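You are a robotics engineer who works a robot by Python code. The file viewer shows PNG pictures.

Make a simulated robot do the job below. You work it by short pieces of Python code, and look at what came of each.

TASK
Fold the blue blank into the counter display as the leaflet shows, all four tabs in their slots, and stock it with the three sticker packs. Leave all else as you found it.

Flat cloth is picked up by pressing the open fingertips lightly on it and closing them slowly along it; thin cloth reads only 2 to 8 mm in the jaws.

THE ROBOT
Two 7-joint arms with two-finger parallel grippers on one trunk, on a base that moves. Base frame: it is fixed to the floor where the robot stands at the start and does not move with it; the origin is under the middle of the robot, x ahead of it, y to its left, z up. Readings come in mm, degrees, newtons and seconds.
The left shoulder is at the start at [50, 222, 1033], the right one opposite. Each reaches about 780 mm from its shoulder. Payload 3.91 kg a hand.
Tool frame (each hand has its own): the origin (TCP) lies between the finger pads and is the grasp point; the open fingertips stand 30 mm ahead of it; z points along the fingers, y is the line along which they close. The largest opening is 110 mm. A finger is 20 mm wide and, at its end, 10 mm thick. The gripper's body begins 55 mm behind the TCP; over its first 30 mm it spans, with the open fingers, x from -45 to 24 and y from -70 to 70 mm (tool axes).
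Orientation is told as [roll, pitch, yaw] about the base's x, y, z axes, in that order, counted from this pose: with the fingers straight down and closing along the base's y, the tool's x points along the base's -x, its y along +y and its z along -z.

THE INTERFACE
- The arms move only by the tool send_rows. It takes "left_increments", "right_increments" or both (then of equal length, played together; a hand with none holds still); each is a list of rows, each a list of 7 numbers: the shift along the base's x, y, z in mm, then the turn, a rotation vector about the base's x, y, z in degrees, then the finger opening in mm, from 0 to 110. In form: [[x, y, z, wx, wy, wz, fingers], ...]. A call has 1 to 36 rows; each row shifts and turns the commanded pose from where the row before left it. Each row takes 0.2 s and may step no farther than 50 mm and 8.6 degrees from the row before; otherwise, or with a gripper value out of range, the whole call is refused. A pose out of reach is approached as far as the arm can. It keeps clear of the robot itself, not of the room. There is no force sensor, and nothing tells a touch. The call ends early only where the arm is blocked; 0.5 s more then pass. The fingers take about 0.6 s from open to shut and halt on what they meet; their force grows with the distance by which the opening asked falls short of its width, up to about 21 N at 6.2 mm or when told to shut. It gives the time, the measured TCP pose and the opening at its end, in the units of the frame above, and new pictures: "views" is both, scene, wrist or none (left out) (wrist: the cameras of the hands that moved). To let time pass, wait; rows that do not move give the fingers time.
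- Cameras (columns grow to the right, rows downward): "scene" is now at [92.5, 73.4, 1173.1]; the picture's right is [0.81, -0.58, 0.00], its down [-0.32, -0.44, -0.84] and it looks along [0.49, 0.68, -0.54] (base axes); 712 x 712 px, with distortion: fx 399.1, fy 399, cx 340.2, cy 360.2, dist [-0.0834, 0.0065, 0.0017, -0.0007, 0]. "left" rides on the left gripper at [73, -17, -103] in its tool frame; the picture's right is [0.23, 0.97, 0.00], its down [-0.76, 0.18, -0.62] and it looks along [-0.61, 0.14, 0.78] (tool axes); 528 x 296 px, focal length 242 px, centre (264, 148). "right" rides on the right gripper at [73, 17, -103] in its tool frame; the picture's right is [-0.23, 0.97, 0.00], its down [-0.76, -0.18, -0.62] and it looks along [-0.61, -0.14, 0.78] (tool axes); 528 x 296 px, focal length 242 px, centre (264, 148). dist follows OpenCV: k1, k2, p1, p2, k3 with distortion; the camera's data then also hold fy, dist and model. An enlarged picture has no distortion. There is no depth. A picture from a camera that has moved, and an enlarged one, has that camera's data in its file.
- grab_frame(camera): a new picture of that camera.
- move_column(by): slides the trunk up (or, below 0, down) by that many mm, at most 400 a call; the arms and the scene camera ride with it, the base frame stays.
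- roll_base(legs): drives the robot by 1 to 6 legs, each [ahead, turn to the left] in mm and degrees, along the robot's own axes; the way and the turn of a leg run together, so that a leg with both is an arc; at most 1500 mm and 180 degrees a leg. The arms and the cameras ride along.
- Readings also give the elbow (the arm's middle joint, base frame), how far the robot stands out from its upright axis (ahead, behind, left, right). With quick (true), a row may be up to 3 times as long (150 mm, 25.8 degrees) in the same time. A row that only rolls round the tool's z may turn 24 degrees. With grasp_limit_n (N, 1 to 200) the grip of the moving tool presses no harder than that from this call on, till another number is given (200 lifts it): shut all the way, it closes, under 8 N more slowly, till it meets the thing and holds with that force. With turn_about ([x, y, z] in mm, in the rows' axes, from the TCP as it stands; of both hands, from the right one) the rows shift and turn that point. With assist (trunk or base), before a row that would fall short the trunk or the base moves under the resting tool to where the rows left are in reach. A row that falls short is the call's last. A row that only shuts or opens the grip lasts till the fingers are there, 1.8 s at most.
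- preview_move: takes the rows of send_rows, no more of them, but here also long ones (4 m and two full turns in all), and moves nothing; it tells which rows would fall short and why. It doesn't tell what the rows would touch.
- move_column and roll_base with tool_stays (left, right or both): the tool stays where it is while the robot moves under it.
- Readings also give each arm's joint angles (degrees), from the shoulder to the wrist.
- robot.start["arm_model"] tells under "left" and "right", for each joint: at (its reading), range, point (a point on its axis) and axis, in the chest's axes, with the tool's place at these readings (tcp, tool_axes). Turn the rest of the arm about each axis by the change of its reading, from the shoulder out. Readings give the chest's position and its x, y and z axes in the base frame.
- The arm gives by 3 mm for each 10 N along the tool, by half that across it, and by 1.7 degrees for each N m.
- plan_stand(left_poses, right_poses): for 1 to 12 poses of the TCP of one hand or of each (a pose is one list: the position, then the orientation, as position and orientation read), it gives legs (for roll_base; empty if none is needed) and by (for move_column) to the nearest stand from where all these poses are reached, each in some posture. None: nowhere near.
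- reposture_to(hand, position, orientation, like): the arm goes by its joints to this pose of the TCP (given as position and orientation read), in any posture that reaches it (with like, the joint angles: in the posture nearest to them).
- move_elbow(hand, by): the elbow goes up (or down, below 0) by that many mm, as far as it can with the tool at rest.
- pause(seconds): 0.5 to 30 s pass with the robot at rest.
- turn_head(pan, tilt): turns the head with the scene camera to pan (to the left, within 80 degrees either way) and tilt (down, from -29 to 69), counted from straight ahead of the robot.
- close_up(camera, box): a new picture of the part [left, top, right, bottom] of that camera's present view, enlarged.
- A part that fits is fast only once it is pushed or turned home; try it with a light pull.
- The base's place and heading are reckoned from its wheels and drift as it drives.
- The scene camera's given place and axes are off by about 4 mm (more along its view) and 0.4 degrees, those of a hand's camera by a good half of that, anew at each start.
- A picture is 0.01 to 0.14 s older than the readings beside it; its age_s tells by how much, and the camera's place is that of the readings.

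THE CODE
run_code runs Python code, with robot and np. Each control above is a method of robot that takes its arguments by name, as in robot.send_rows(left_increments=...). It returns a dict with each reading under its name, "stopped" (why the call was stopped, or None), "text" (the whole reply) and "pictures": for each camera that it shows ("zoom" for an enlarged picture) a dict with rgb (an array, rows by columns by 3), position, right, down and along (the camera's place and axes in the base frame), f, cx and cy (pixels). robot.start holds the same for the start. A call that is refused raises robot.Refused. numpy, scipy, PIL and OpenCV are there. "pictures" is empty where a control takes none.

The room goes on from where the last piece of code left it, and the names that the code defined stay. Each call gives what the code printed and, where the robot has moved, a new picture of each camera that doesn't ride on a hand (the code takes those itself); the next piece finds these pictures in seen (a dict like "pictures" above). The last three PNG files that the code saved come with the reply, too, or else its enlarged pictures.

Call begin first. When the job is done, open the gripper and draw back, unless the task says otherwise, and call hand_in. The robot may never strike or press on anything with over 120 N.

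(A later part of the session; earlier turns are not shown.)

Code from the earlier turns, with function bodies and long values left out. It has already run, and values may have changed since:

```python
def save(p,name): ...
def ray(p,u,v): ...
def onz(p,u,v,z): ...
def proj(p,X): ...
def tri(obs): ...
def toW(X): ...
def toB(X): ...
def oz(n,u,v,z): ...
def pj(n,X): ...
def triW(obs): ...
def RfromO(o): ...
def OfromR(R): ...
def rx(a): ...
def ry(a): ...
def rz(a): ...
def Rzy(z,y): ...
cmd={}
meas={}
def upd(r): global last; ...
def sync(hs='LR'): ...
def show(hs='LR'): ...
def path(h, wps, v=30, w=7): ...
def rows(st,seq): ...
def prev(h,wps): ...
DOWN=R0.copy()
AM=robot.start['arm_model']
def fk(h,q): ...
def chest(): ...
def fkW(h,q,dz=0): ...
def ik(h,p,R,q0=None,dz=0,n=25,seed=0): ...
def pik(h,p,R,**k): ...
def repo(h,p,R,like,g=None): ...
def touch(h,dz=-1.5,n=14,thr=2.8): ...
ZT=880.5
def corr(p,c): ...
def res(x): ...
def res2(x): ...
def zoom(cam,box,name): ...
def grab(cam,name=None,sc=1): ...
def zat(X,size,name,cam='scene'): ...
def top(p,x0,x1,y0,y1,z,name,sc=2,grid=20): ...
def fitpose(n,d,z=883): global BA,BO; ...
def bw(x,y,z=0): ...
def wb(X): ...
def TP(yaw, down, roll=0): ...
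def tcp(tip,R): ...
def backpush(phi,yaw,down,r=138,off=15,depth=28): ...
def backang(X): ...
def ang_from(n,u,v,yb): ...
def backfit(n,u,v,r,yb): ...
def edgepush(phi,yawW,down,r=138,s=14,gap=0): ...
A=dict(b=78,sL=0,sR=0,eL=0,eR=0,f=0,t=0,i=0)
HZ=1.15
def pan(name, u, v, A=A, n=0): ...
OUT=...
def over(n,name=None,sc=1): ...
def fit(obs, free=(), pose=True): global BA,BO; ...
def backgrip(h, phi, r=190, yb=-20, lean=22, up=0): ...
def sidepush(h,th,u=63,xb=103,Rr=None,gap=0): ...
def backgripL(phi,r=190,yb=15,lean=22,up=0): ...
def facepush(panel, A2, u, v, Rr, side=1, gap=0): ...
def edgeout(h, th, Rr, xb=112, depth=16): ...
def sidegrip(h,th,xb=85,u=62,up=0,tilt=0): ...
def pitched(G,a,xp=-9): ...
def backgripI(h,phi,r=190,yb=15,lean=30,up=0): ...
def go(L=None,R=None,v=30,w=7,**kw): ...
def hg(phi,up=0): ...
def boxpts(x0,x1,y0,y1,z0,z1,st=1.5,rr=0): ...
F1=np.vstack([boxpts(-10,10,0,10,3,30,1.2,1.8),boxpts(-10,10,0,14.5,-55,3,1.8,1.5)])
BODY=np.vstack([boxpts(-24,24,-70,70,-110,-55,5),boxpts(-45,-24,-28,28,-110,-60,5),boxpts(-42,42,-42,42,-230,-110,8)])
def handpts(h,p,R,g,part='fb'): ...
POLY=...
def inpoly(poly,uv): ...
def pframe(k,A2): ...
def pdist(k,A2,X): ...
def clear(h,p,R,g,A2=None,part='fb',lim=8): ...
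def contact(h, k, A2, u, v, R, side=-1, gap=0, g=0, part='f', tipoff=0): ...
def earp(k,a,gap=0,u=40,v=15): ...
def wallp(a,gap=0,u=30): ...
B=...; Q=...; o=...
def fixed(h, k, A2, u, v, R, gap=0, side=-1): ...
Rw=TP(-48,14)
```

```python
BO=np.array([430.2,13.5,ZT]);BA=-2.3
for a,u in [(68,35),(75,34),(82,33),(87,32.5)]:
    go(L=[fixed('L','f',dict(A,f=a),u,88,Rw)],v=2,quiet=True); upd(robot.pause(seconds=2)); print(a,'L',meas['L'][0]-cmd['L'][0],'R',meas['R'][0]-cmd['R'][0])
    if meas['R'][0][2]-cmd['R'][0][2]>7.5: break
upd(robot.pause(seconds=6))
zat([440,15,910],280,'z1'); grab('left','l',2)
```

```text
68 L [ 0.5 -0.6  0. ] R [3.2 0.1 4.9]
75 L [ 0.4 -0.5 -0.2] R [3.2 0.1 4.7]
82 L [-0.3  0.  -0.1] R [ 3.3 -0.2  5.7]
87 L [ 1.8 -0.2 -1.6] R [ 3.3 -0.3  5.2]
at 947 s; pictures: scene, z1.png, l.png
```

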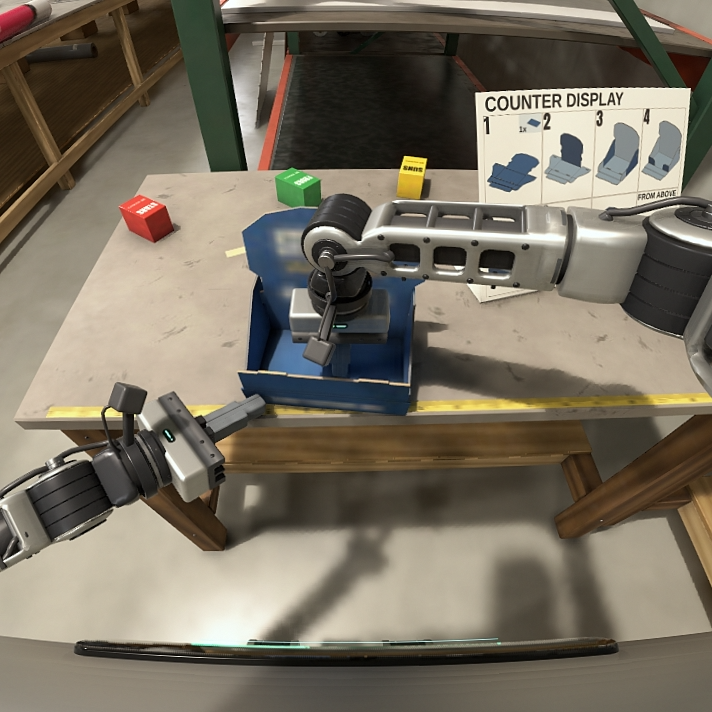

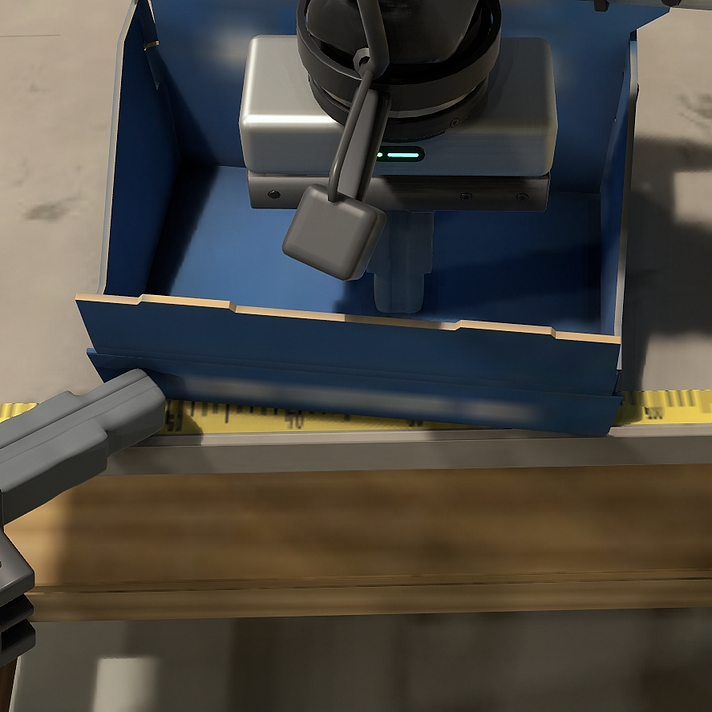

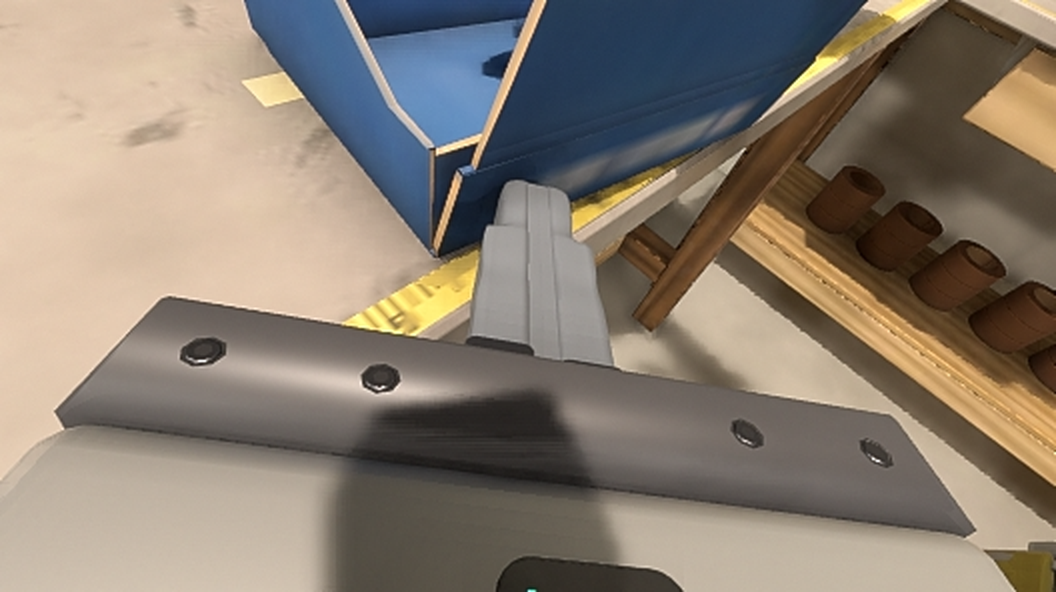

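```python
go(L=[fixed('L','f',dict(A,f=a),33,88,Rw) for a in (78,66,55)],v=4)
go(L=[(cmd['L'][0]+[-15,25,5],),(bw(-20,200,70),TP(-70,25))],v=15)
upd(robot.pause(seconds=0.5))
zat([480,15,930],330,'z1'); zat(bw(130,101,64),120,'z2'); grab('left','l',2)
```

```text
L p [387.2 118.  906. ] err [ 0.5 -0.5  0.2] rerr [ 0.   0.3 -0.3] g 0.2 q [-14, 54, -35, 124, 2, -1, -150] elb [  76.  458. 1034.]
L p [419.1 213.6 949.7] err [ 0.9 -0.6 -0.8] rerr [0.4 0.2 0.2] g 0.2 q [34, 81, -68, 114, -27, 29, -100] elb [ 150.  516. 1166.]
at 951 s; pictures: scene, z1.png, z2.png, l.png
```

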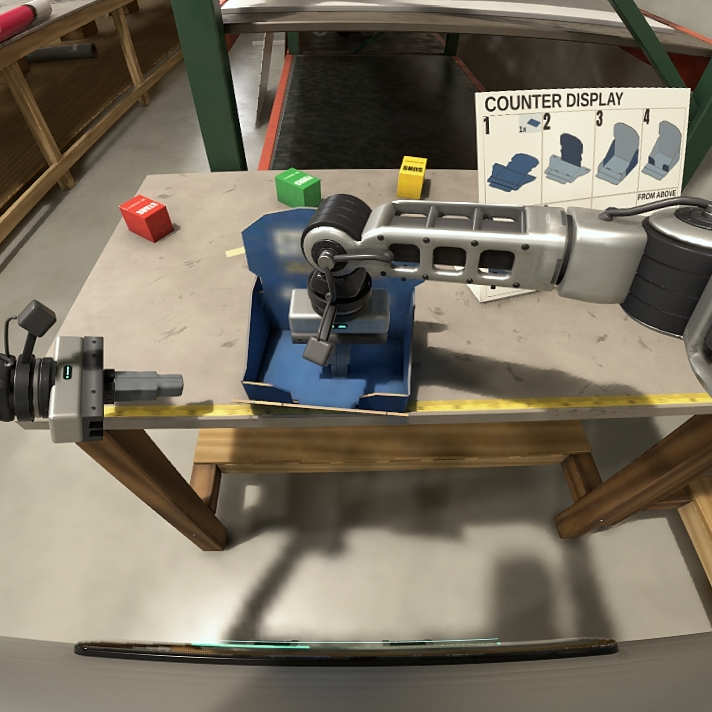

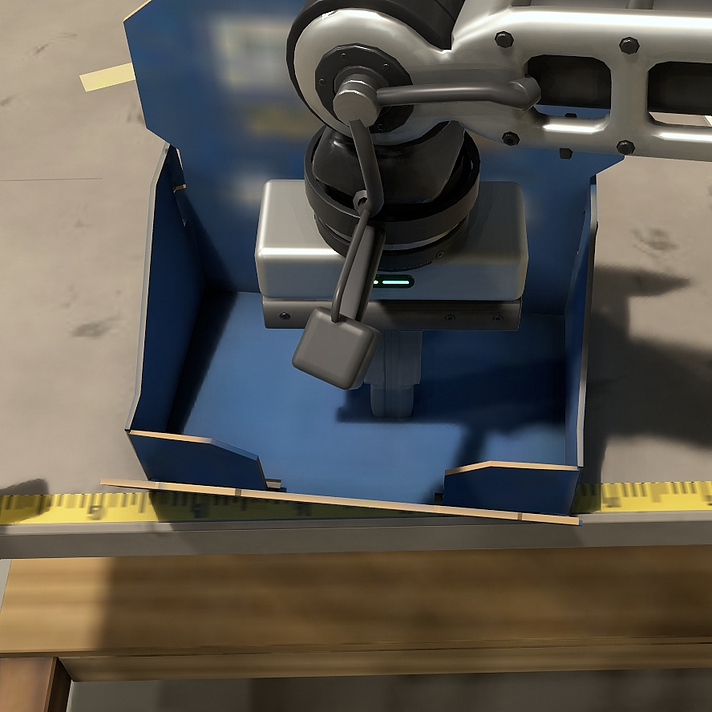

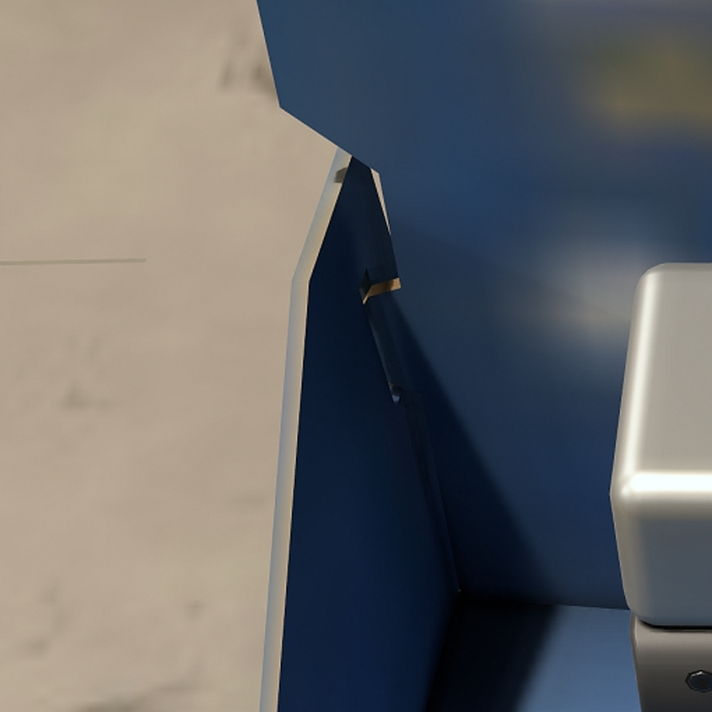

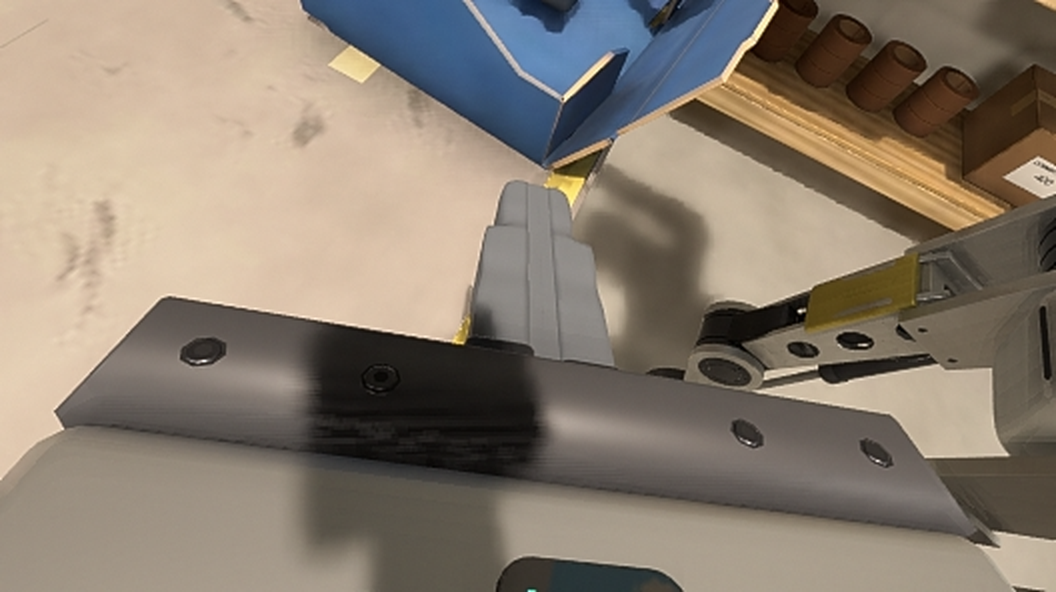

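```python
print(BO,BA,A)
show()
```

```text
[430.2  13.5 880.5] -2.3 {'b': 89.9, 'sL': 87.2, 'sR': 90.0, 'eL': 86.0, 'eR': 86.1, 'f': 57.4, 't': 0, 'i': 0}
L p [419.1 213.2 949.8] err [ 0.9 -0.9 -0.7] rerr [0.4 0.1 0.2] g 0.2 q [34, 81, -68, 114, -27, 29, -100] elb [ 150.  516. 1166.]
R p [488.6  -0.8 912.6] err [ 2.4 -0.1  4.1] rerr [-0.  -0.3 -0.1] g 0.0 q [77, 12, -94, 84, -102, 82, -106] elb [ 384. -267. 1148.]
at 951 s; pictures: none, as the robot has not moved
```

```python
print(POLY); print(OUT); print(HZ)
print(F1.min(0),F1.max(0),BODY.min(0),BODY.max(0))
zat(bw(40,0,40),330,'z1'); over('z1')
grab('scene','s1')
```

```text
{'b': [(0, 99), (52, 99), (55, 105), (59, 107.5), (69, 107.5), (73, 105), (76, 99), (100, 99), (110, 113), (170, 113), (194, 80), (203.5, 40), (203.5, -40), (194, -80), (170, -113), (110, -113), (100, -99), (76, -99), (73, -105), (69, -107.5), (59, -107.5), (55, -105), (52, -99), (0, -99)], 'sL': [(0, 3), (42, 3), (42, 23), (94, 110), (94, 145.5), (3.5, 145.5), (3.5, 130), (0, 130)], 'sR': [(0, 3), (42, 3), (42, 23), (94, 110), (94, 145.5), (3.5, 145.5), (3.5, 130), (0, 130)], 'eL': [(0, 3.5), (0, 40), (39, 40), (58, 31), (58, 3.5)], 'eR': [(0, 3.5), (0, 40), (39, 40), (58, 31), (58, 3.5)], 'f': [(0, 102), (43, 102), (43, -102), (0, -102)], 't': [(0, 98), (7.3, 98), (7.3, -98), (0, -98)], 'i': [(0, 98), (39, 95), (39, 74), (42, 71), (42, 41), (39, 38), (39, -38), (42, -41), (42, -71), (39, -74), (39, -95), (0, -98)], 'fl': [(0, 101), (130, 101), (130, -101), (0, -101)]}
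[('b', [(0, 99), (52, 99), (55, 105), (59, 107.5), (69, 107.5), (73, 105), (76, 99), (100, 99), (110, 113), (170, 113), (194, 80), (203.5, 40), (203.5, -40), (194, -80), (170, -113), (110, -113), (100, -99), (76, -99), (73, -105), (69, -107.5), (59, -107.5), (55, -105), (52, -99), (0, -99)]), ('sL', [(0, 3), (42, 3), (42, 23), (94, 110), (94, 145.5), (3.5, 145.5), (3.5, 130), (0, 130)]), ('sR', [(0, 3), (42, 3), (42, 23), (94, 110), (94, 145.5), (3.5, 145.5), (3.5, 130), (0, 130)]), ('sL', [(50, 127.7), (77, 127.7), (77, 132.7), (50, 132.7)]), ('sR', [(50, 127.7), (77, 127.7), (77, 132.7), (50, 132.7)]), ('eL', [(0, 3.5), (0, 40), (39, 40), (58, 31), (58, 3.5)]), ('eR', [(0, 3.5), (0, 40), (39, 40), (58, 31), (58, 3.5)]), ('f', [(0, 102), (43, 102), (43, -102), (0, -102)]), ('i', [(0, 98), (39, 95), (39, 74), (42, 71), (42, 41), (39, 38), (39, -38), (42, -41), (42, -71), (39, -74), (39, -95), (0, -98)]), ('fl', [(4.8, 37.5), (9.8, 37.5), (9.8, 74), (4.8, 74)]), ('fl', [(4.8, -37.5), (9.8, -37.5), (9.8, -74), (4.8, -74)])]
1.15
[-10.   0. -55.] [10.  14.5 30. ] [ -45.  -70. -230.] [ 42.  70. -55.]
at 951 s; pictures: z1.png, z1o.png, s1.png
```

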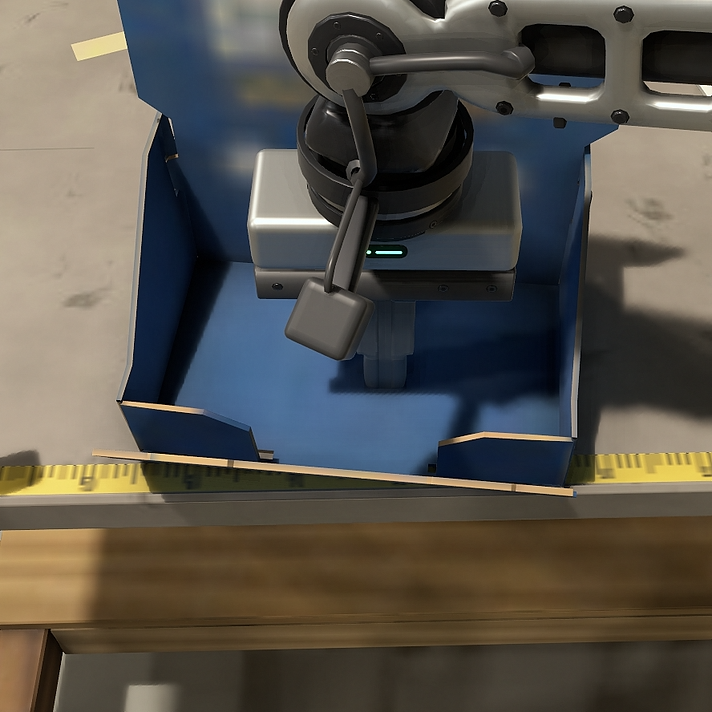

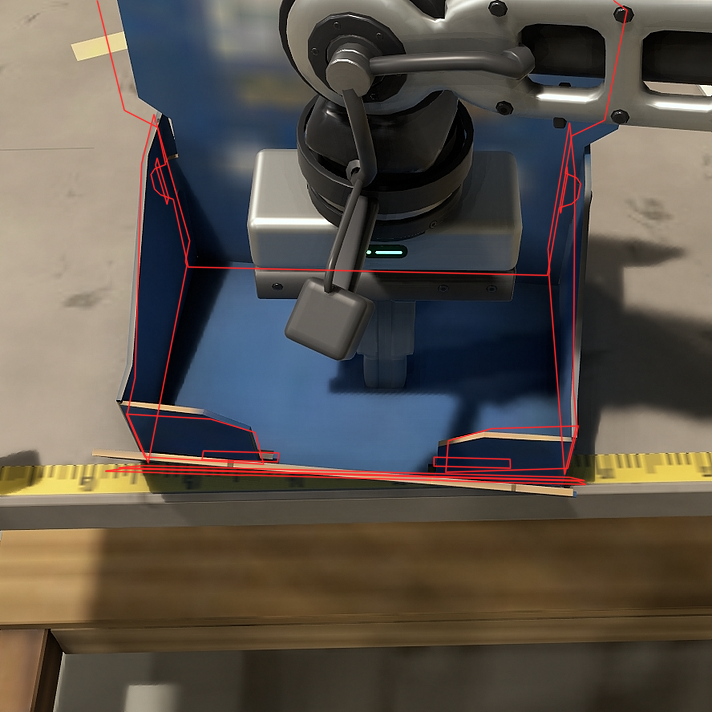

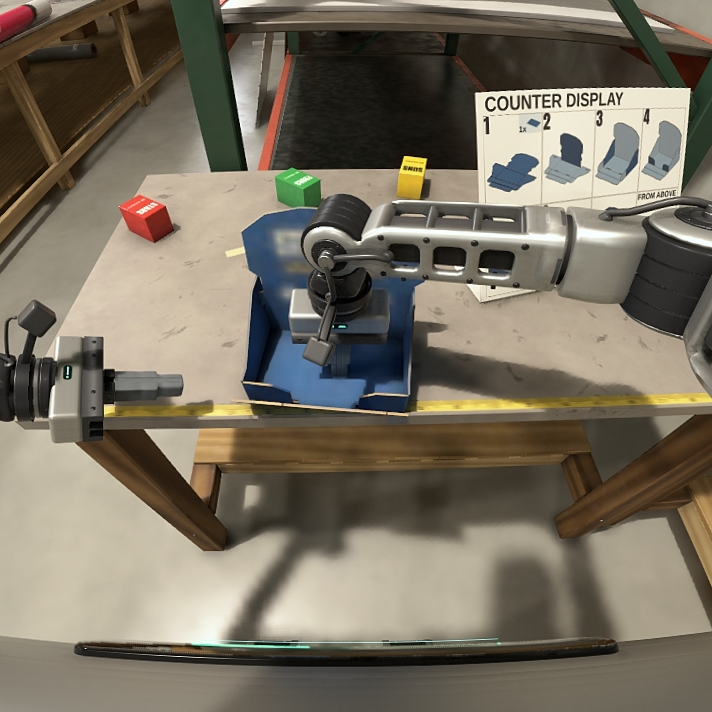

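```python
fit([('z1','fl',130,100,197,259),('z1','sL',42,3,120,402),('z1','sR',42,3,576,437),('z1','eL',39,40,200,411,0),('z1','eL',58,31,251,429,0),('z1','eR',39,40,484,434,0),('z1','eR',58,31,439,442,0),('z1','i',39,95,93,453,0),('z1','i',39,-95,574,492,0),('z1','b',110,113,140,100),('z1','b',110,-113,619,124),('z1','sR',94,110,588,183,0),('z1','sL',94,110,149,152,0)],free=('sL','sR','eL','eR','f','b'))
over('z1',sc=1)
grab('left','l1',2)
grab('right','r1',2)
```

```text
BO [430.   16.2 880.5] BA -5.88 {'b': 88.4, 'sL': 86.4, 'sR': 89.7, 'eL': 86.3, 'eR': 89.0, 'f': 59.4, 't': 0, 'i': 0} res [ 0.2 -1.4  1.3 -0.  -1.9  0.2  1.7  0.7 -1.4 -0.5  0.9  0.1  1.6  0.1
  0.8  0.  -0.9  0.  -0.2 -1.4 -1.1  1.3 -0.1  0.2 -0.9  1.6]
at 951 s; pictures: z1o.png, l1.png, r1.png
```

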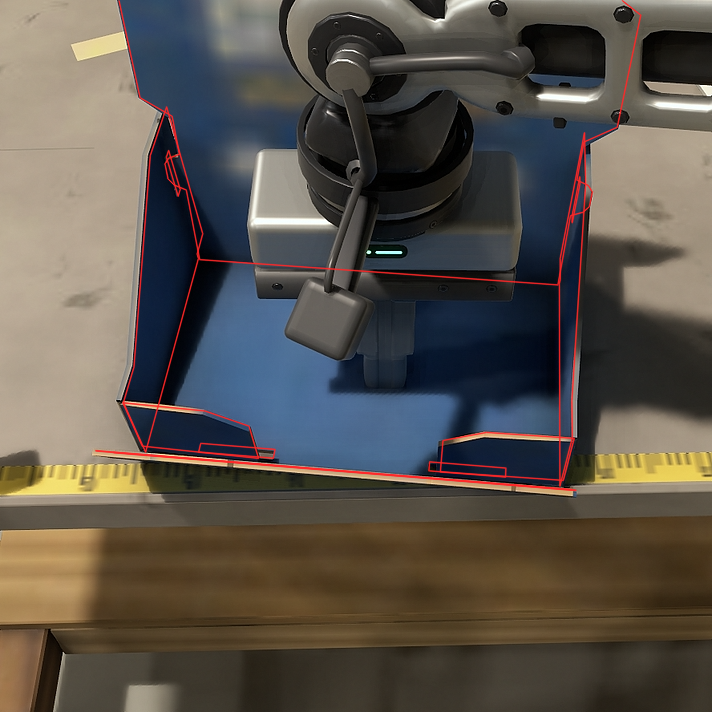

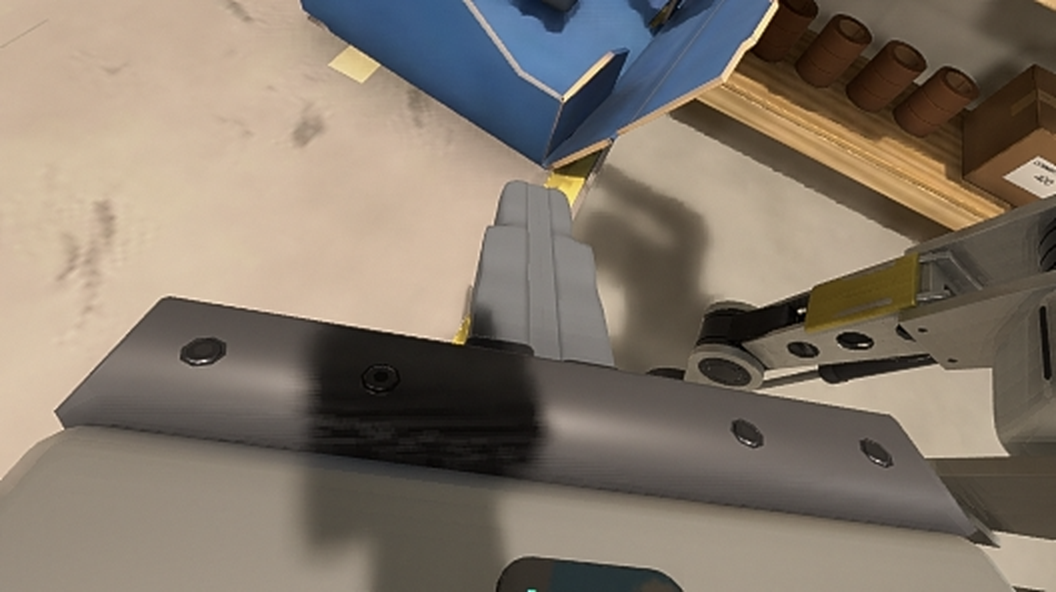

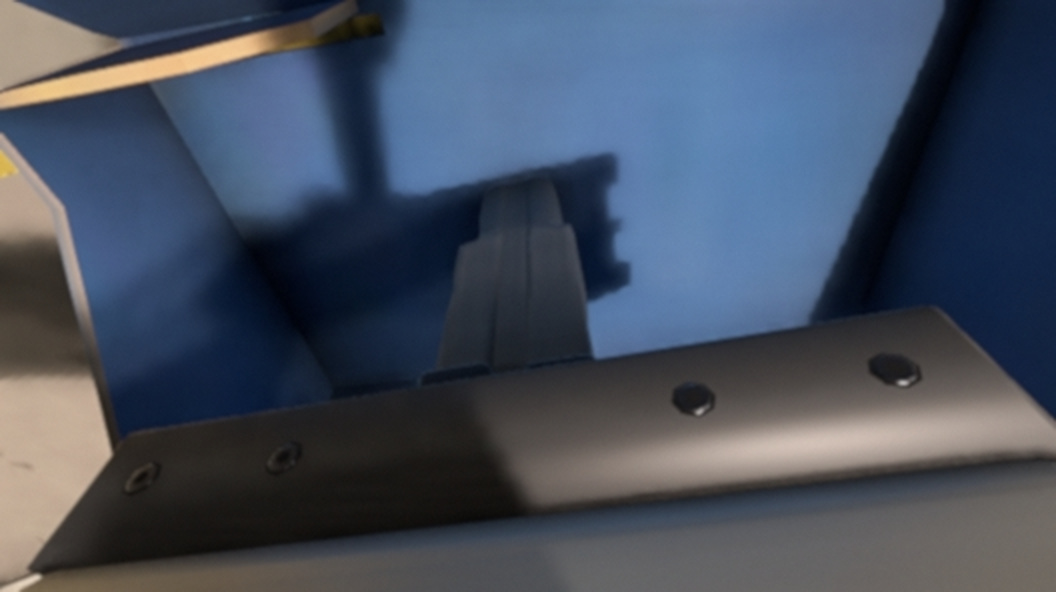

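```python
from scipy.spatial import cKDTree
def hh(Lp,Rp):
    a=handpts('L',*Lp); b=handpts('R',*Rp); return round(float(cKDTree(a).query(b)[0].min()),1)
RD=rz(BA)@DOWN
pin=bw(72,0,0); 
print(clear('R',np.r_[pin[:2],912.8],RD,0,lim=15))
p0=meas['R'][0].copy()
go(R=[(np.r_[cmd['R'][0][:2],920],None,0)],v=6)
go(R=[(np.r_[pin[:2]-[1.5,0],920],RD,0)],v=8,w=3)
go(R=[(np.r_[pin[:2]-[1.5,0],913],RD,0),(np.r_[pin[:2]-[2.5,0],907],RD,0)],v=3)
for th in (80,86,90.5):
    p,R_=sidepush('L',th,u=55,xb=82); print(th,p,clear('L',p,R_,0,dict(A,sL=th)),hh((p,R_,0),cmd['R']))
p,R_=sidepush('L',80,u=55,xb=82,gap=10)
prev('L',[(p,R_,0)])
```

```text
{'b': 14.7, 'fl': -0.0, 'table': 2.3}
R p [486.6  -1.1 922.1] err [ 0.4 -0.4  2.1] rerr [0.  0.  0.1] g 0.0 q [78, 12, -94, 85, -101, 83, -105] elb [ 389. -269. 1154.]
R p [501.3   9.4 920.5] err [1.2 0.6 0.5] rerr [-0.1  0.1  0.2] g 0.0 q [78, 10, -93, 80, -101, 83, -104] elb [ 392. -255. 1150.]
R p [498.4   8.1 912.9] err [-0.7 -0.7  5.9] rerr [0.  0.  0.3] g 0.0 q [77, 9, -94, 79, -102, 82, -104] elb [ 390. -255. 1148.]
80 [528.9 149.9 940.6] {'sL': -0.3} 48.9
86 [528.3 144.2 941.4] {'sL': -0.2} 43.7
90.5 [527.8 139.9 941.6] {'sL': -0.2} 40.1
L every row is in reach
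at 955 s; pictures: scene
```

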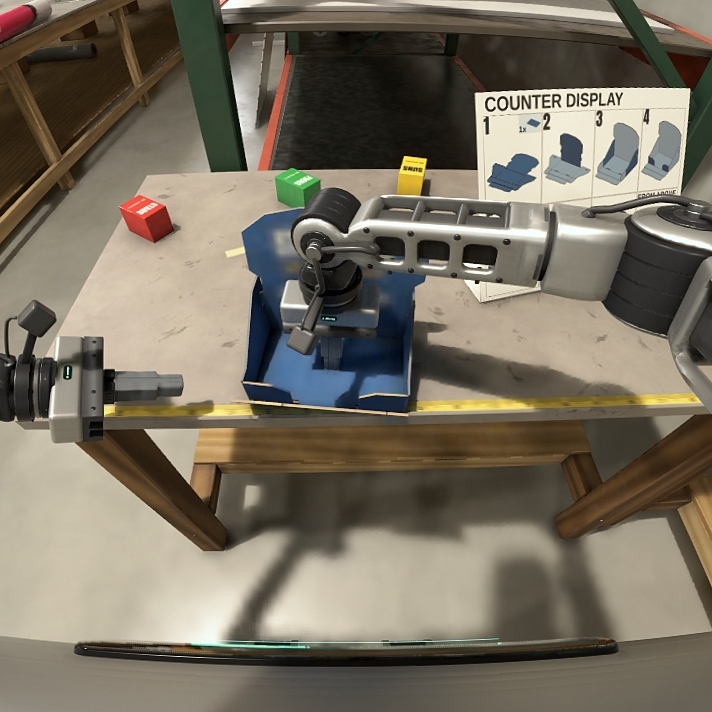

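```python
p,R_=sidepush('L',80,u=55,xb=82,gap=10)
go(L=[(p+[0,25,5],R_,0),(p,R_,0)],v=25)
go(L=[(*sidepush('L',85,u=55,xb=82),0)],v=5)
go(L=[(*sidepush('L',91,u=55,xb=82),0)],v=2)
zat(bw(60,70,50),220,'z2'); over('z2')
```

```text
L p [530.8 156.7 938.9] err [ 0.9 -2.9  0. ] rerr [ 0.4  0.  -0.1] g 0.2 q [52, 51, -69, 79, -43, 58, -91] elb [ 268.  438. 1094.]
L p [528.5 144.1 942.6] err [ 0.1 -1.1  1.3] rerr [ 0.2  0.  -0.2] g 0.2 q [52, 50, -70, 81, -44, 56, -89] elb [ 270.  437. 1094.]
L p [529.7 140.9 941.8] err [1.9 1.5 0.2] rerr [0.5 0.  0.1] g 0.2 q [52, 50, -70, 81, -44, 56, -88] elb [ 272.  440. 1094.]
at 958 s; pictures: scene, z2.png, z2o.png
```

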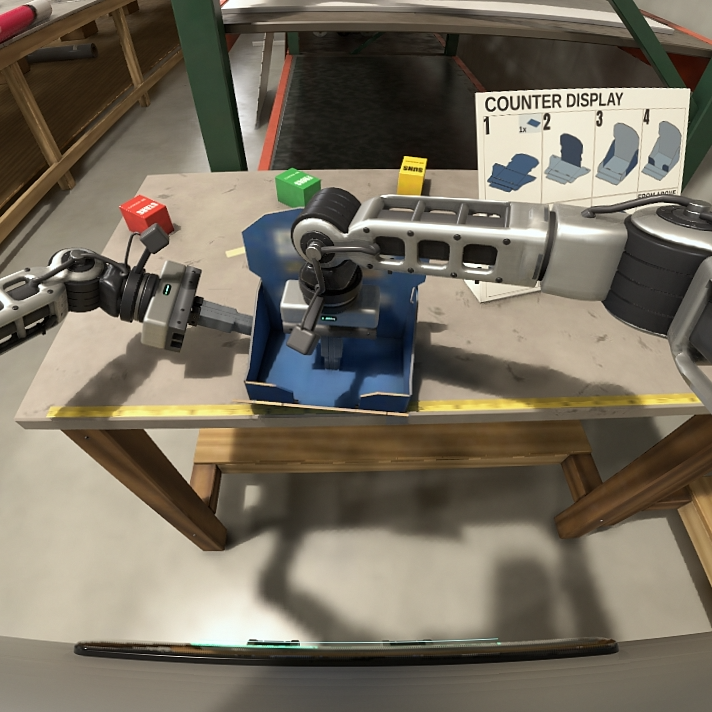

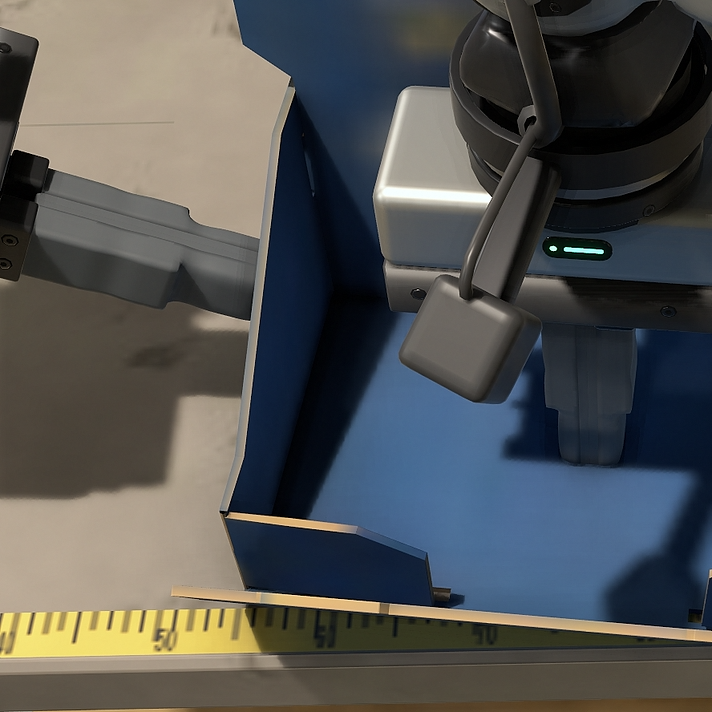

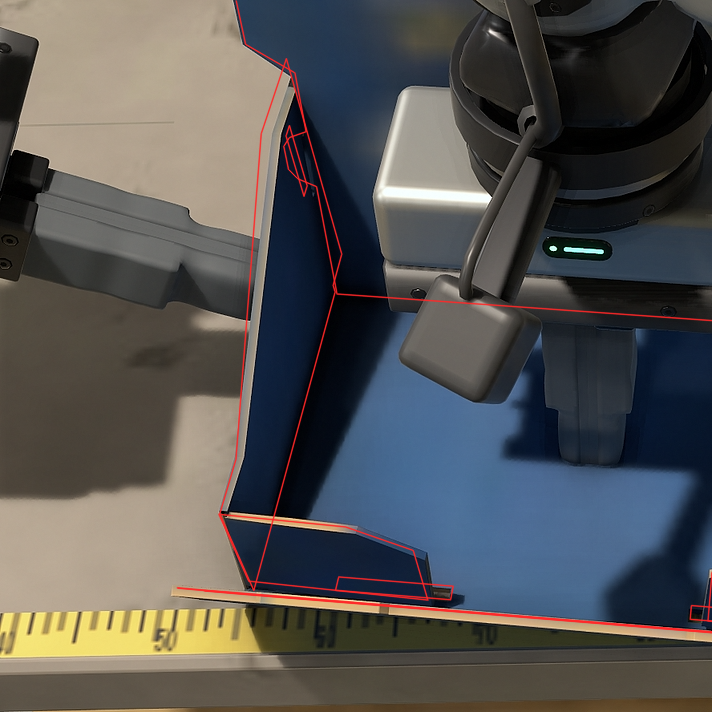

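```python
robot.pause(seconds=8)
p,R_=sidepush('L',80,u=55,xb=82,gap=10)
go(L=[(p,R_,0)],v=6)
go(L=[(p+[-10,40,10],R_,0)],v=20)
zat(bw(40,0,40),330,'z1')
RL=TP(BA-35,30)
st=[(59.4,0,0,31,8),(59.4,0,0,31,0),(70,3,2,30.5,0),(80,6,4,30,0),(90,10,7,29,0),(91,20,15,28,0),(91,30,25,27,0),(91,40,35,26.5,0),(91,50,40,27,0),(91,60,50,29,0)]
W6=[]
q=None
for f_,t_,i_,u_,gp in st:
    A2=dict(A,f=f_,t=t_,i=i_,sL=90)
    w_=fixed('L','i',A2,u_,0,RL,gap=gp); W6.append(w_)
    o=ik('L',w_[0],RL,q0=q) if q is not None else ik('L',w_[0],RL,q0=np.array([34, 81, -68, 114, -27, 29, -100.]))
    q=o[0][1] if o else None
    print((f_,t_,i_),wb(w_[0]+30*RL[:,2]).round(1),clear('L',*w_,A2,lim=6),hh(w_,(meas['R'][0],meas['R'][1],0)),clear('R',meas['R'][0],meas['R'][1],0,A2,lim=14),(round(o[0][0]),q.round()) if o else None)
```

```text
L p [529.2 159.6 939.4] err [-0.7 -0.1  0.5] rerr [ 0.3  0.1 -0.1] g 0.2 q [52, 51, -68, 79, -43, 58, -91] elb [ 268.  439. 1095.]
L p [520.6 201.1 949.6] err [0.7 1.4 0.7] rerr [ 0.3 -0.   0.2] g 0.2 q [50, 56, -66, 80, -41, 63, -93] elb [ 251.  458. 1107.]
(59.4, 0, 0) [-57.5  -5.3  57.5] {} 58.2 {'fl': 0.1, 'table': 2.4} (1, array([  36.,   48.,  -89.,  143.,  -15.,  -60., -115.]))
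(59.4, 0, 0) [-50.6  -5.3  61.5] {'i': -0.0} 50.8 {'fl': 0.1, 'table': 2.4} (1, array([  38.,   48.,  -89.,  143.,  -13.,  -60., -115.]))
(70, 3, 2) [-34.4  -5.3  69.2] {'i': 0.0} 34.0 {'fl': 0.1, 'table': 2.4} (2, array([  43.,   48.,  -89.,  142.,   -9.,  -59., -114.]))
(80, 6, 4) [-17.7  -5.3  72.9] {'i': 0.0} 21.3 {'fl': 0.1, 'table': 2.4} (4, array([  47.,   47.,  -90.,  140.,   -5.,  -58., -114.]))
(90, 10, 7) [ 0.6 -5.7 73.4] {'i': -0.0} 10.4 {'fl': 0.1, 'table': 2.4} (7, array([  50.,   47.,  -90.,  137.,   -2.,  -56., -113.]))
(91, 20, 15) [16.8 -9.6 80.7] {'i': 0.0} 0.8 {'fl': 0.1, 'table': 2.4} (9, array([  55.,   45.,  -91.,  135.,    1.,  -55., -113.]))
(91, 30, 25) [25.3 -9.8 74.2] {'i': 0.0} 0.6 {'i': 13.3, 'fl': 0.1, 'table': 2.4} (12, array([  55.,   45.,  -91.,  132.,    1.,  -53., -113.]))
(91, 40, 35) [31.3 -8.7 65.3] {'i': -0.0} 1.3 {'fl': 0.1, 'table': 2.4} (14, array([  54.,   45.,  -91.,  130.,    0.,  -52., -112.]))
(91, 50, 40) [38.6 -2.6 57.4] {'i': -0.0} 0.5 {'i': 12.5, 'fl': 0.1, 'table': 2.4} (16, array([  54.,   45.,  -91.,  128.,   -0.,  -49., -112.]))
(91, 60, 50) [44.8  2.5 46.2] {'t': 5.6, 'i': -0.0} 3.9 {'fl': 0.1, 'table': 2.4} (18, array([  53.,   46.,  -91.,  126.,   -1.,  -46., -112.]))
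at 968 s; pictures: scene, z1.png
```

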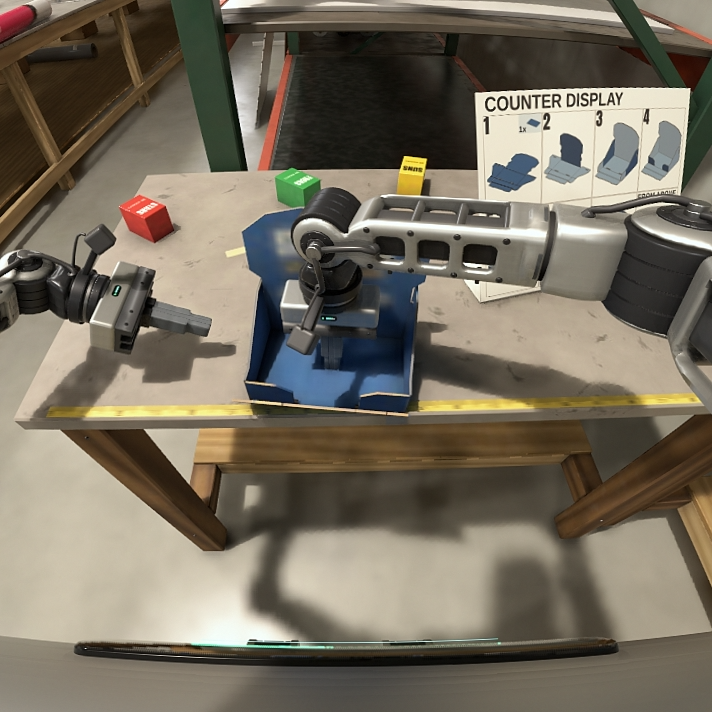

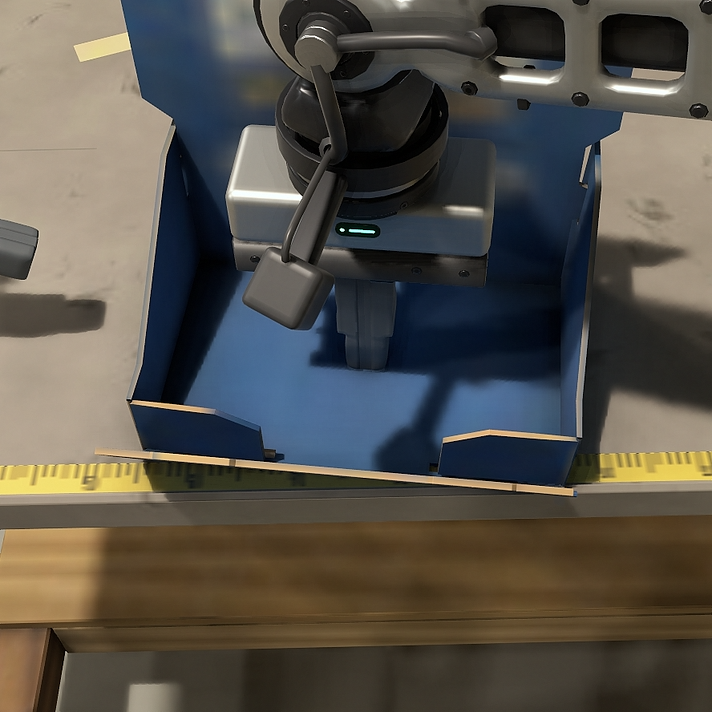

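```python
print(AM['left']['range'])
q0=np.array([50, 56, -66, 100, -41, 20, -93.])
Rm=(meas['R'][0],meas['R'][1],0)
for dx in (0,70):
  for yaw in (-35,-50):
    for dn in (8,16,24):
        RL=TP(BA+yaw,dn); out=[]
        q=q0
        for f_,t_,i_,u_,gp in [st[0],st[4],st[5],st[7],st[8],st[9]]:
            A2=dict(A,f=f_,t=t_,i=i_,sL=90)
            w_=fixed('L','i',A2,u_,0,RL,gap=gp)
            o=ik('L',w_[0]+[dx,0,0],RL,q0=q)
            if o: q=o[0][1]
            c=clear('L',*w_,A2,lim=4); c.pop('i',0)
            out.append((round(o[0][0]) if o else None,hh(w_,Rm),c or ''))
        print(dx,yaw,dn,out)
```

```text
[[-66.0, 170.0], [-23.0, 147.0], [-147.0, 147.0], [2.0, 144.0], [-164.0, 164.0], [-115.0, 115.0], [-172.0, 172.0]]
0 -35 8 [(13, 58.6, ''), (14, 15.3, ''), (16, 17.1, ''), (21, 14.9, ''), (23, 15.2, {'sL': 2.9, 'f': 1.9, 't': 1.3}), (29, 0.3, {'sL': -0.7, 'eL': -1.0, 'f': -1.1, 't': -1.1})]
0 -35 16 [(7, 58.6, ''), (10, 11.8, ''), (12, 9.1, ''), (17, 11.3, ''), (19, 14.6, ''), (24, 0.3, {'sL': 0.4, 'eL': 2.0, 'f': -0.3, 't': -1.1})]
0 -35 24 [(3, 58.6, ''), (8, 12.8, ''), (10, 0.8, ''), (14, 2.7, ''), (16, 3.7, ''), (19, 5.8, {'t': 2.8})]
0 -50 8 [(15, 58.6, ''), (18, 14.4, ''), (20, 17.3, ''), (25, 15.2, ''), (28, 14.0, {'sL': 1.0, 'eL': 2.3, 'f': 0.7, 't': -0.9}), (34, 0.2, {'sL': -1.0, 'eL': -1.1, 'f': -1.0, 't': -1.1})]
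0 -50 16 [(10, 58.6, ''), (14, 8.8, ''), (17, 9.3, ''), (21, 13.9, ''), (24, 13.5, {'f': 3.8, 't': 3.8}), (28, 2.7, {'sL': -0.1, 'eL': -1.1, 'f': -1.1, 't': -1.0})]
0 -50 24 [(6, 57.3, ''), (12, 6.1, ''), (14, 1.3, ''), (19, 5.1, ''), (22, 4.9, ''), (25, 4.7, {'sL': 3.4, 'eL': -0.0, 'f': 0.2, 't': -0.0})]
70 -35 8 [(20, 58.6, ''), (24, 15.3, ''), (27, 17.1, ''), (32, 14.9, ''), (35, 15.2, {'sL': 2.9, 'f': 1.9, 't': 1.3}), (41, 0.3, {'sL': -0.7, 'eL': -1.0, 'f': -1.1, 't': -1.1})]
70 -35 16 [(16, 58.6, ''), (21, 11.8, ''), (24, 9.1, ''), (29, 11.3, ''), (31, 14.6, ''), (37, 0.3, {'sL': 0.4, 'eL': 2.0, 'f': -0.3, 't': -1.1})]
70 -35 24 [(12, 58.6, ''), (20, 12.8, ''), (22, 0.8, ''), (27, 2.7, ''), (29, 3.7, ''), (32, 5.8, {'t': 2.8})]
70 -50 8 [(25, 58.6, ''), (30, 14.4, ''), (33, 17.3, ''), (38, 15.2, ''), (42, 14.0, {'sL': 1.0, 'eL': 2.3, 'f': 0.7, 't': -0.9}), (48, 0.2, {'sL': -1.0, 'eL': -1.1, 'f': -1.0, 't': -1.1})]
70 -50 16 [(20, 58.6, ''), (27, 8.8, ''), (30, 9.3, ''), (35, 13.9, ''), (38, 13.5, {'f': 3.8, 't': 3.8}), (42, 2.7, {'sL': -0.1, 'eL': -1.1, 'f': -1.1, 't': -1.0})]
70 -50 24 [(17, 57.3, ''), (25, 6.1, ''), (28, 1.3, ''), (33, 5.1, ''), (36, 4.9, ''), (39, 4.7, {'sL': 3.4, 'eL': -0.0, 'f': 0.2, 't': -0.0})]
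at 968 s; pictures: none, as the robot has not moved
```

```python
RL=TP(BA-40,12)
st=[(59.4,0,0,31,10),(59.4,0,0,31,0),(70,3,2,30.5,0),(80,6,4,30,0),(90,10,7,29,0),(91,20,15,28,0),(91,30,25,27,0),(91,40,35,26.5,0),(91,50,40,27,0)]
W6=[]
for f_,t_,i_,u_,gp in st:
    A2=dict(A,f=f_,t=t_,i=i_,sL=90)
    w_=fixed('L','i',A2,u_,0,RL,gap=gp); W6.append(w_)
    print((f_,t_,i_),wb(w_[0]+30*RL[:,2]).round(1),clear('L',*w_,A2,lim=6),hh(w_,Rm))
app=[(np.array([410,225,960.]),TP(-75,20),0),(np.array([335,150,950.]),TP(-60,14),0),(W6[0][0]+[-12,20,0],RL,0)]
for s_ in path('L',app+[W6[0]],15,4): 
    c=clear('L',*s_,dict(A,sL=90),lim=14)
    if c: print(s_[0].round(),c)
prev('L',app+W6)
```

```text
(59.4, 0, 0) [-57.7  -6.3  56.1] {} 60.3
(59.4, 0, 0) [-49.1  -6.3  61.2] {'i': -0.0} 51.8
(70, 3, 2) [-32.8  -6.3  68.9] {'i': 0.0} 39.2
(80, 6, 4) [-16.1  -6.5  73.6] {'i': 0.0} 29.5
(90, 10, 7) [ 3.8 -8.3 86. ] {'i': -0.0} 12.2
(91, 20, 15) [14.8 -8.5 82.9] {'i': 0.0} 13.2
(91, 30, 25) [22.7 -8.4 75.6] {'i': 0.0} 15.6
(91, 40, 35) [28.8 -7.6 66.8] {'i': -0.0} 14.6
(91, 50, 40) [37.4 -2.1 58.9] {'t': 3.4, 'i': -0.0} 14.6
[351.  37. 943.] {'i': 10.0}
L every row is in reach
at 968 s; pictures: scene
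```

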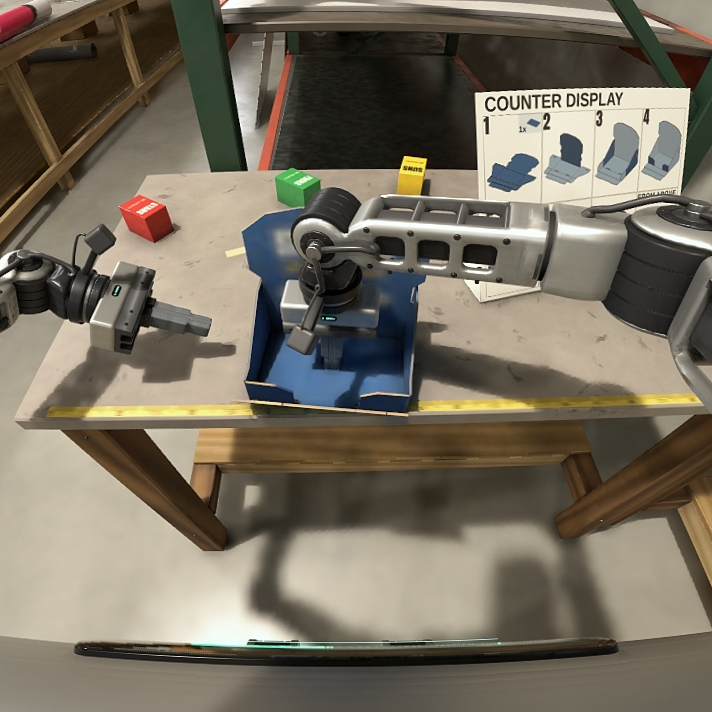

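```python
st=[(59.4,0,0,34,10),(59.4,0,0,34,0),(70,3,2,33.5,0),(80,6,4,33,0),(90,10,7,32.5,0),(91,15,11,32,0),(91,20,15,31.5,0),(91,30,25,30.5,0),(91,40,35,30,0),(91,50,40,31,0)]
W6=[]
for f_,t_,i_,u_,gp in st:
    A2=dict(A,f=f_,t=t_,i=i_,sL=90)
    w_=contact('L','i',A2,u_,-6,RL,gap=gp); W6.append(w_)
    print((f_,t_,i_),wb(w_[0]+30*RL[:,2]).round(1),clear('L',*w_,A2,lim=6),hh(w_,Rm))
go(L=app[:2]+[(W6[0][0]+[-12,20,0],RL,0)],v=25)
go(L=[W6[0]],v=8)
grab('left','l1',2); zat(bw(20,0,40),330,'z1')
```

```text
(59.4, 0, 0) [-61.6  -6.   62.7] {} 57.0
(59.4, 0, 0) [-53.   -6.   67.7] {'i': 0.0} 47.9
(70, 3, 2) [-34.9  -6.   78.4] {'i': 0.0} 30.8
(80, 6, 4) [-15.6  -6.   83.8] {'i': -0.2} 19.6
(90, 10, 7) [ 3.4 -6.  84.7] {'i': 0.0} 13.7
(91, 15, 11) [ 9.5 -6.  83.6] {'i': -0.0} 13.7
(91, 20, 15) [14.2 -6.  82. ] {'i': -0.0} 14.5
(91, 30, 25) [23.8 -6.  76.3] {'i': 0.0} 14.5
(91, 40, 35) [32.  -6.  67.6] {'i': -0.0} 12.0
(91, 50, 40) [37.6 -6.  58.9] {'t': 3.3, 'i': -0.0} 14.4
L p [335.3  56.2 948.2] err [-0.3 -1.4 -1.2] rerr [0.5 0.4 0.3] g 0.2 q [-28, 38, -31, 138, 7, -16, -174] elb [  5. 399. 992.]
L p [347.4  36.2 949.8] err [-0.3 -1.4  0.4] rerr [ 0.5  0.5 -0. ] g 0.2 q [-21, 36, -36, 136, 1, -20, -168] elb [ 31. 386. 976.]
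at 972 s; pictures: scene, l1.png, z1.png
```

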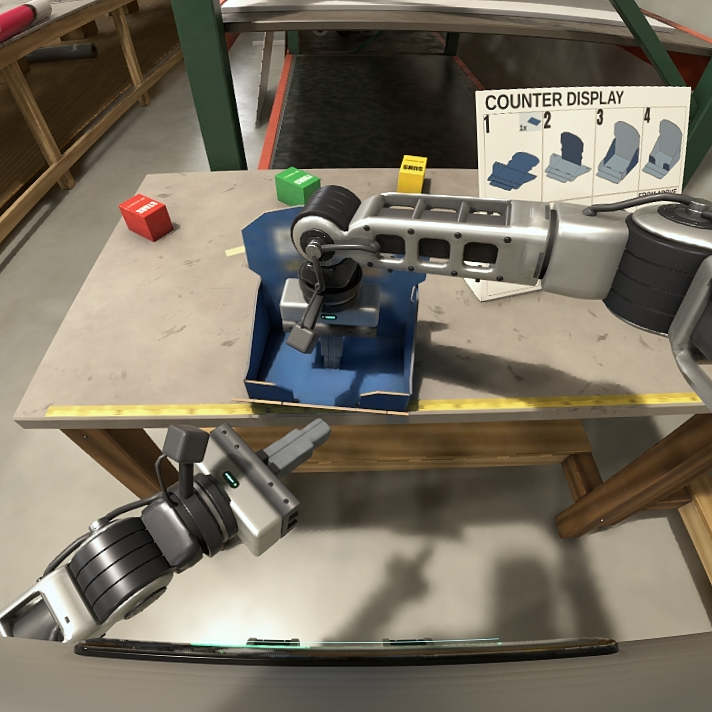

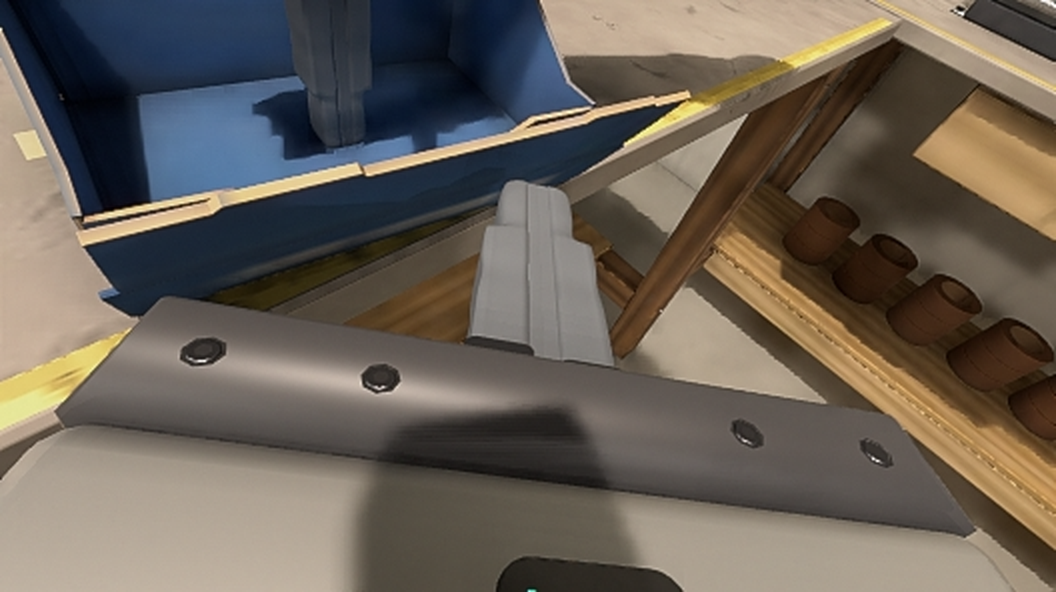

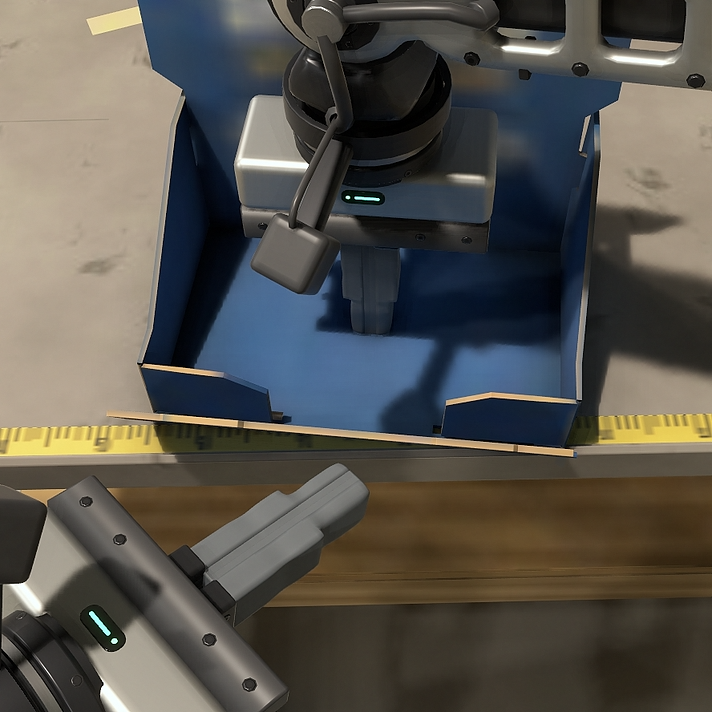

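```python
r=robot.move_elbow(hand='left',by=90); upd(r); show('L')
go(L=W6[1:3],v=5)
go(L=W6[3:5],v=4)
show('R')
grab('left','l1',2); zat(bw(20,0,40),330,'z1')
```

```text
L p [347.2  36.4 949.3] err [-0.4 -1.2 -0.1] rerr [0.3 0.4 0.2] g 0.2 q [41, 53, -105, 136, -54, -47, -86] elb [ 228.  448. 1064.]
L p [374.9  33.3 965.1] err [ 0.7 -1.5 -0. ] rerr [0.4 0.4 0.2] g 0.2 q [46, 53, -102, 136, -46, -45, -87] elb [ 241.  448. 1074.]
L p [410.1  28.5 970.4] err [-2.2 -2.4 -1. ] rerr [ 0.4  0.6 -0.1] g 0.2 q [50, 52, -100, 132, -40, -41, -87] elb [ 261.  444. 1086.]
R p [499.    8.2 912.9] err [-0.1 -0.5  5.9] rerr [ 0.1 -0.2  0.2] g 0.0 q [77, 9, -94, 79, -102, 82, -104] elb [ 390. -253. 1146.]
at 979 s; pictures: scene, l1.png, z1.png
```

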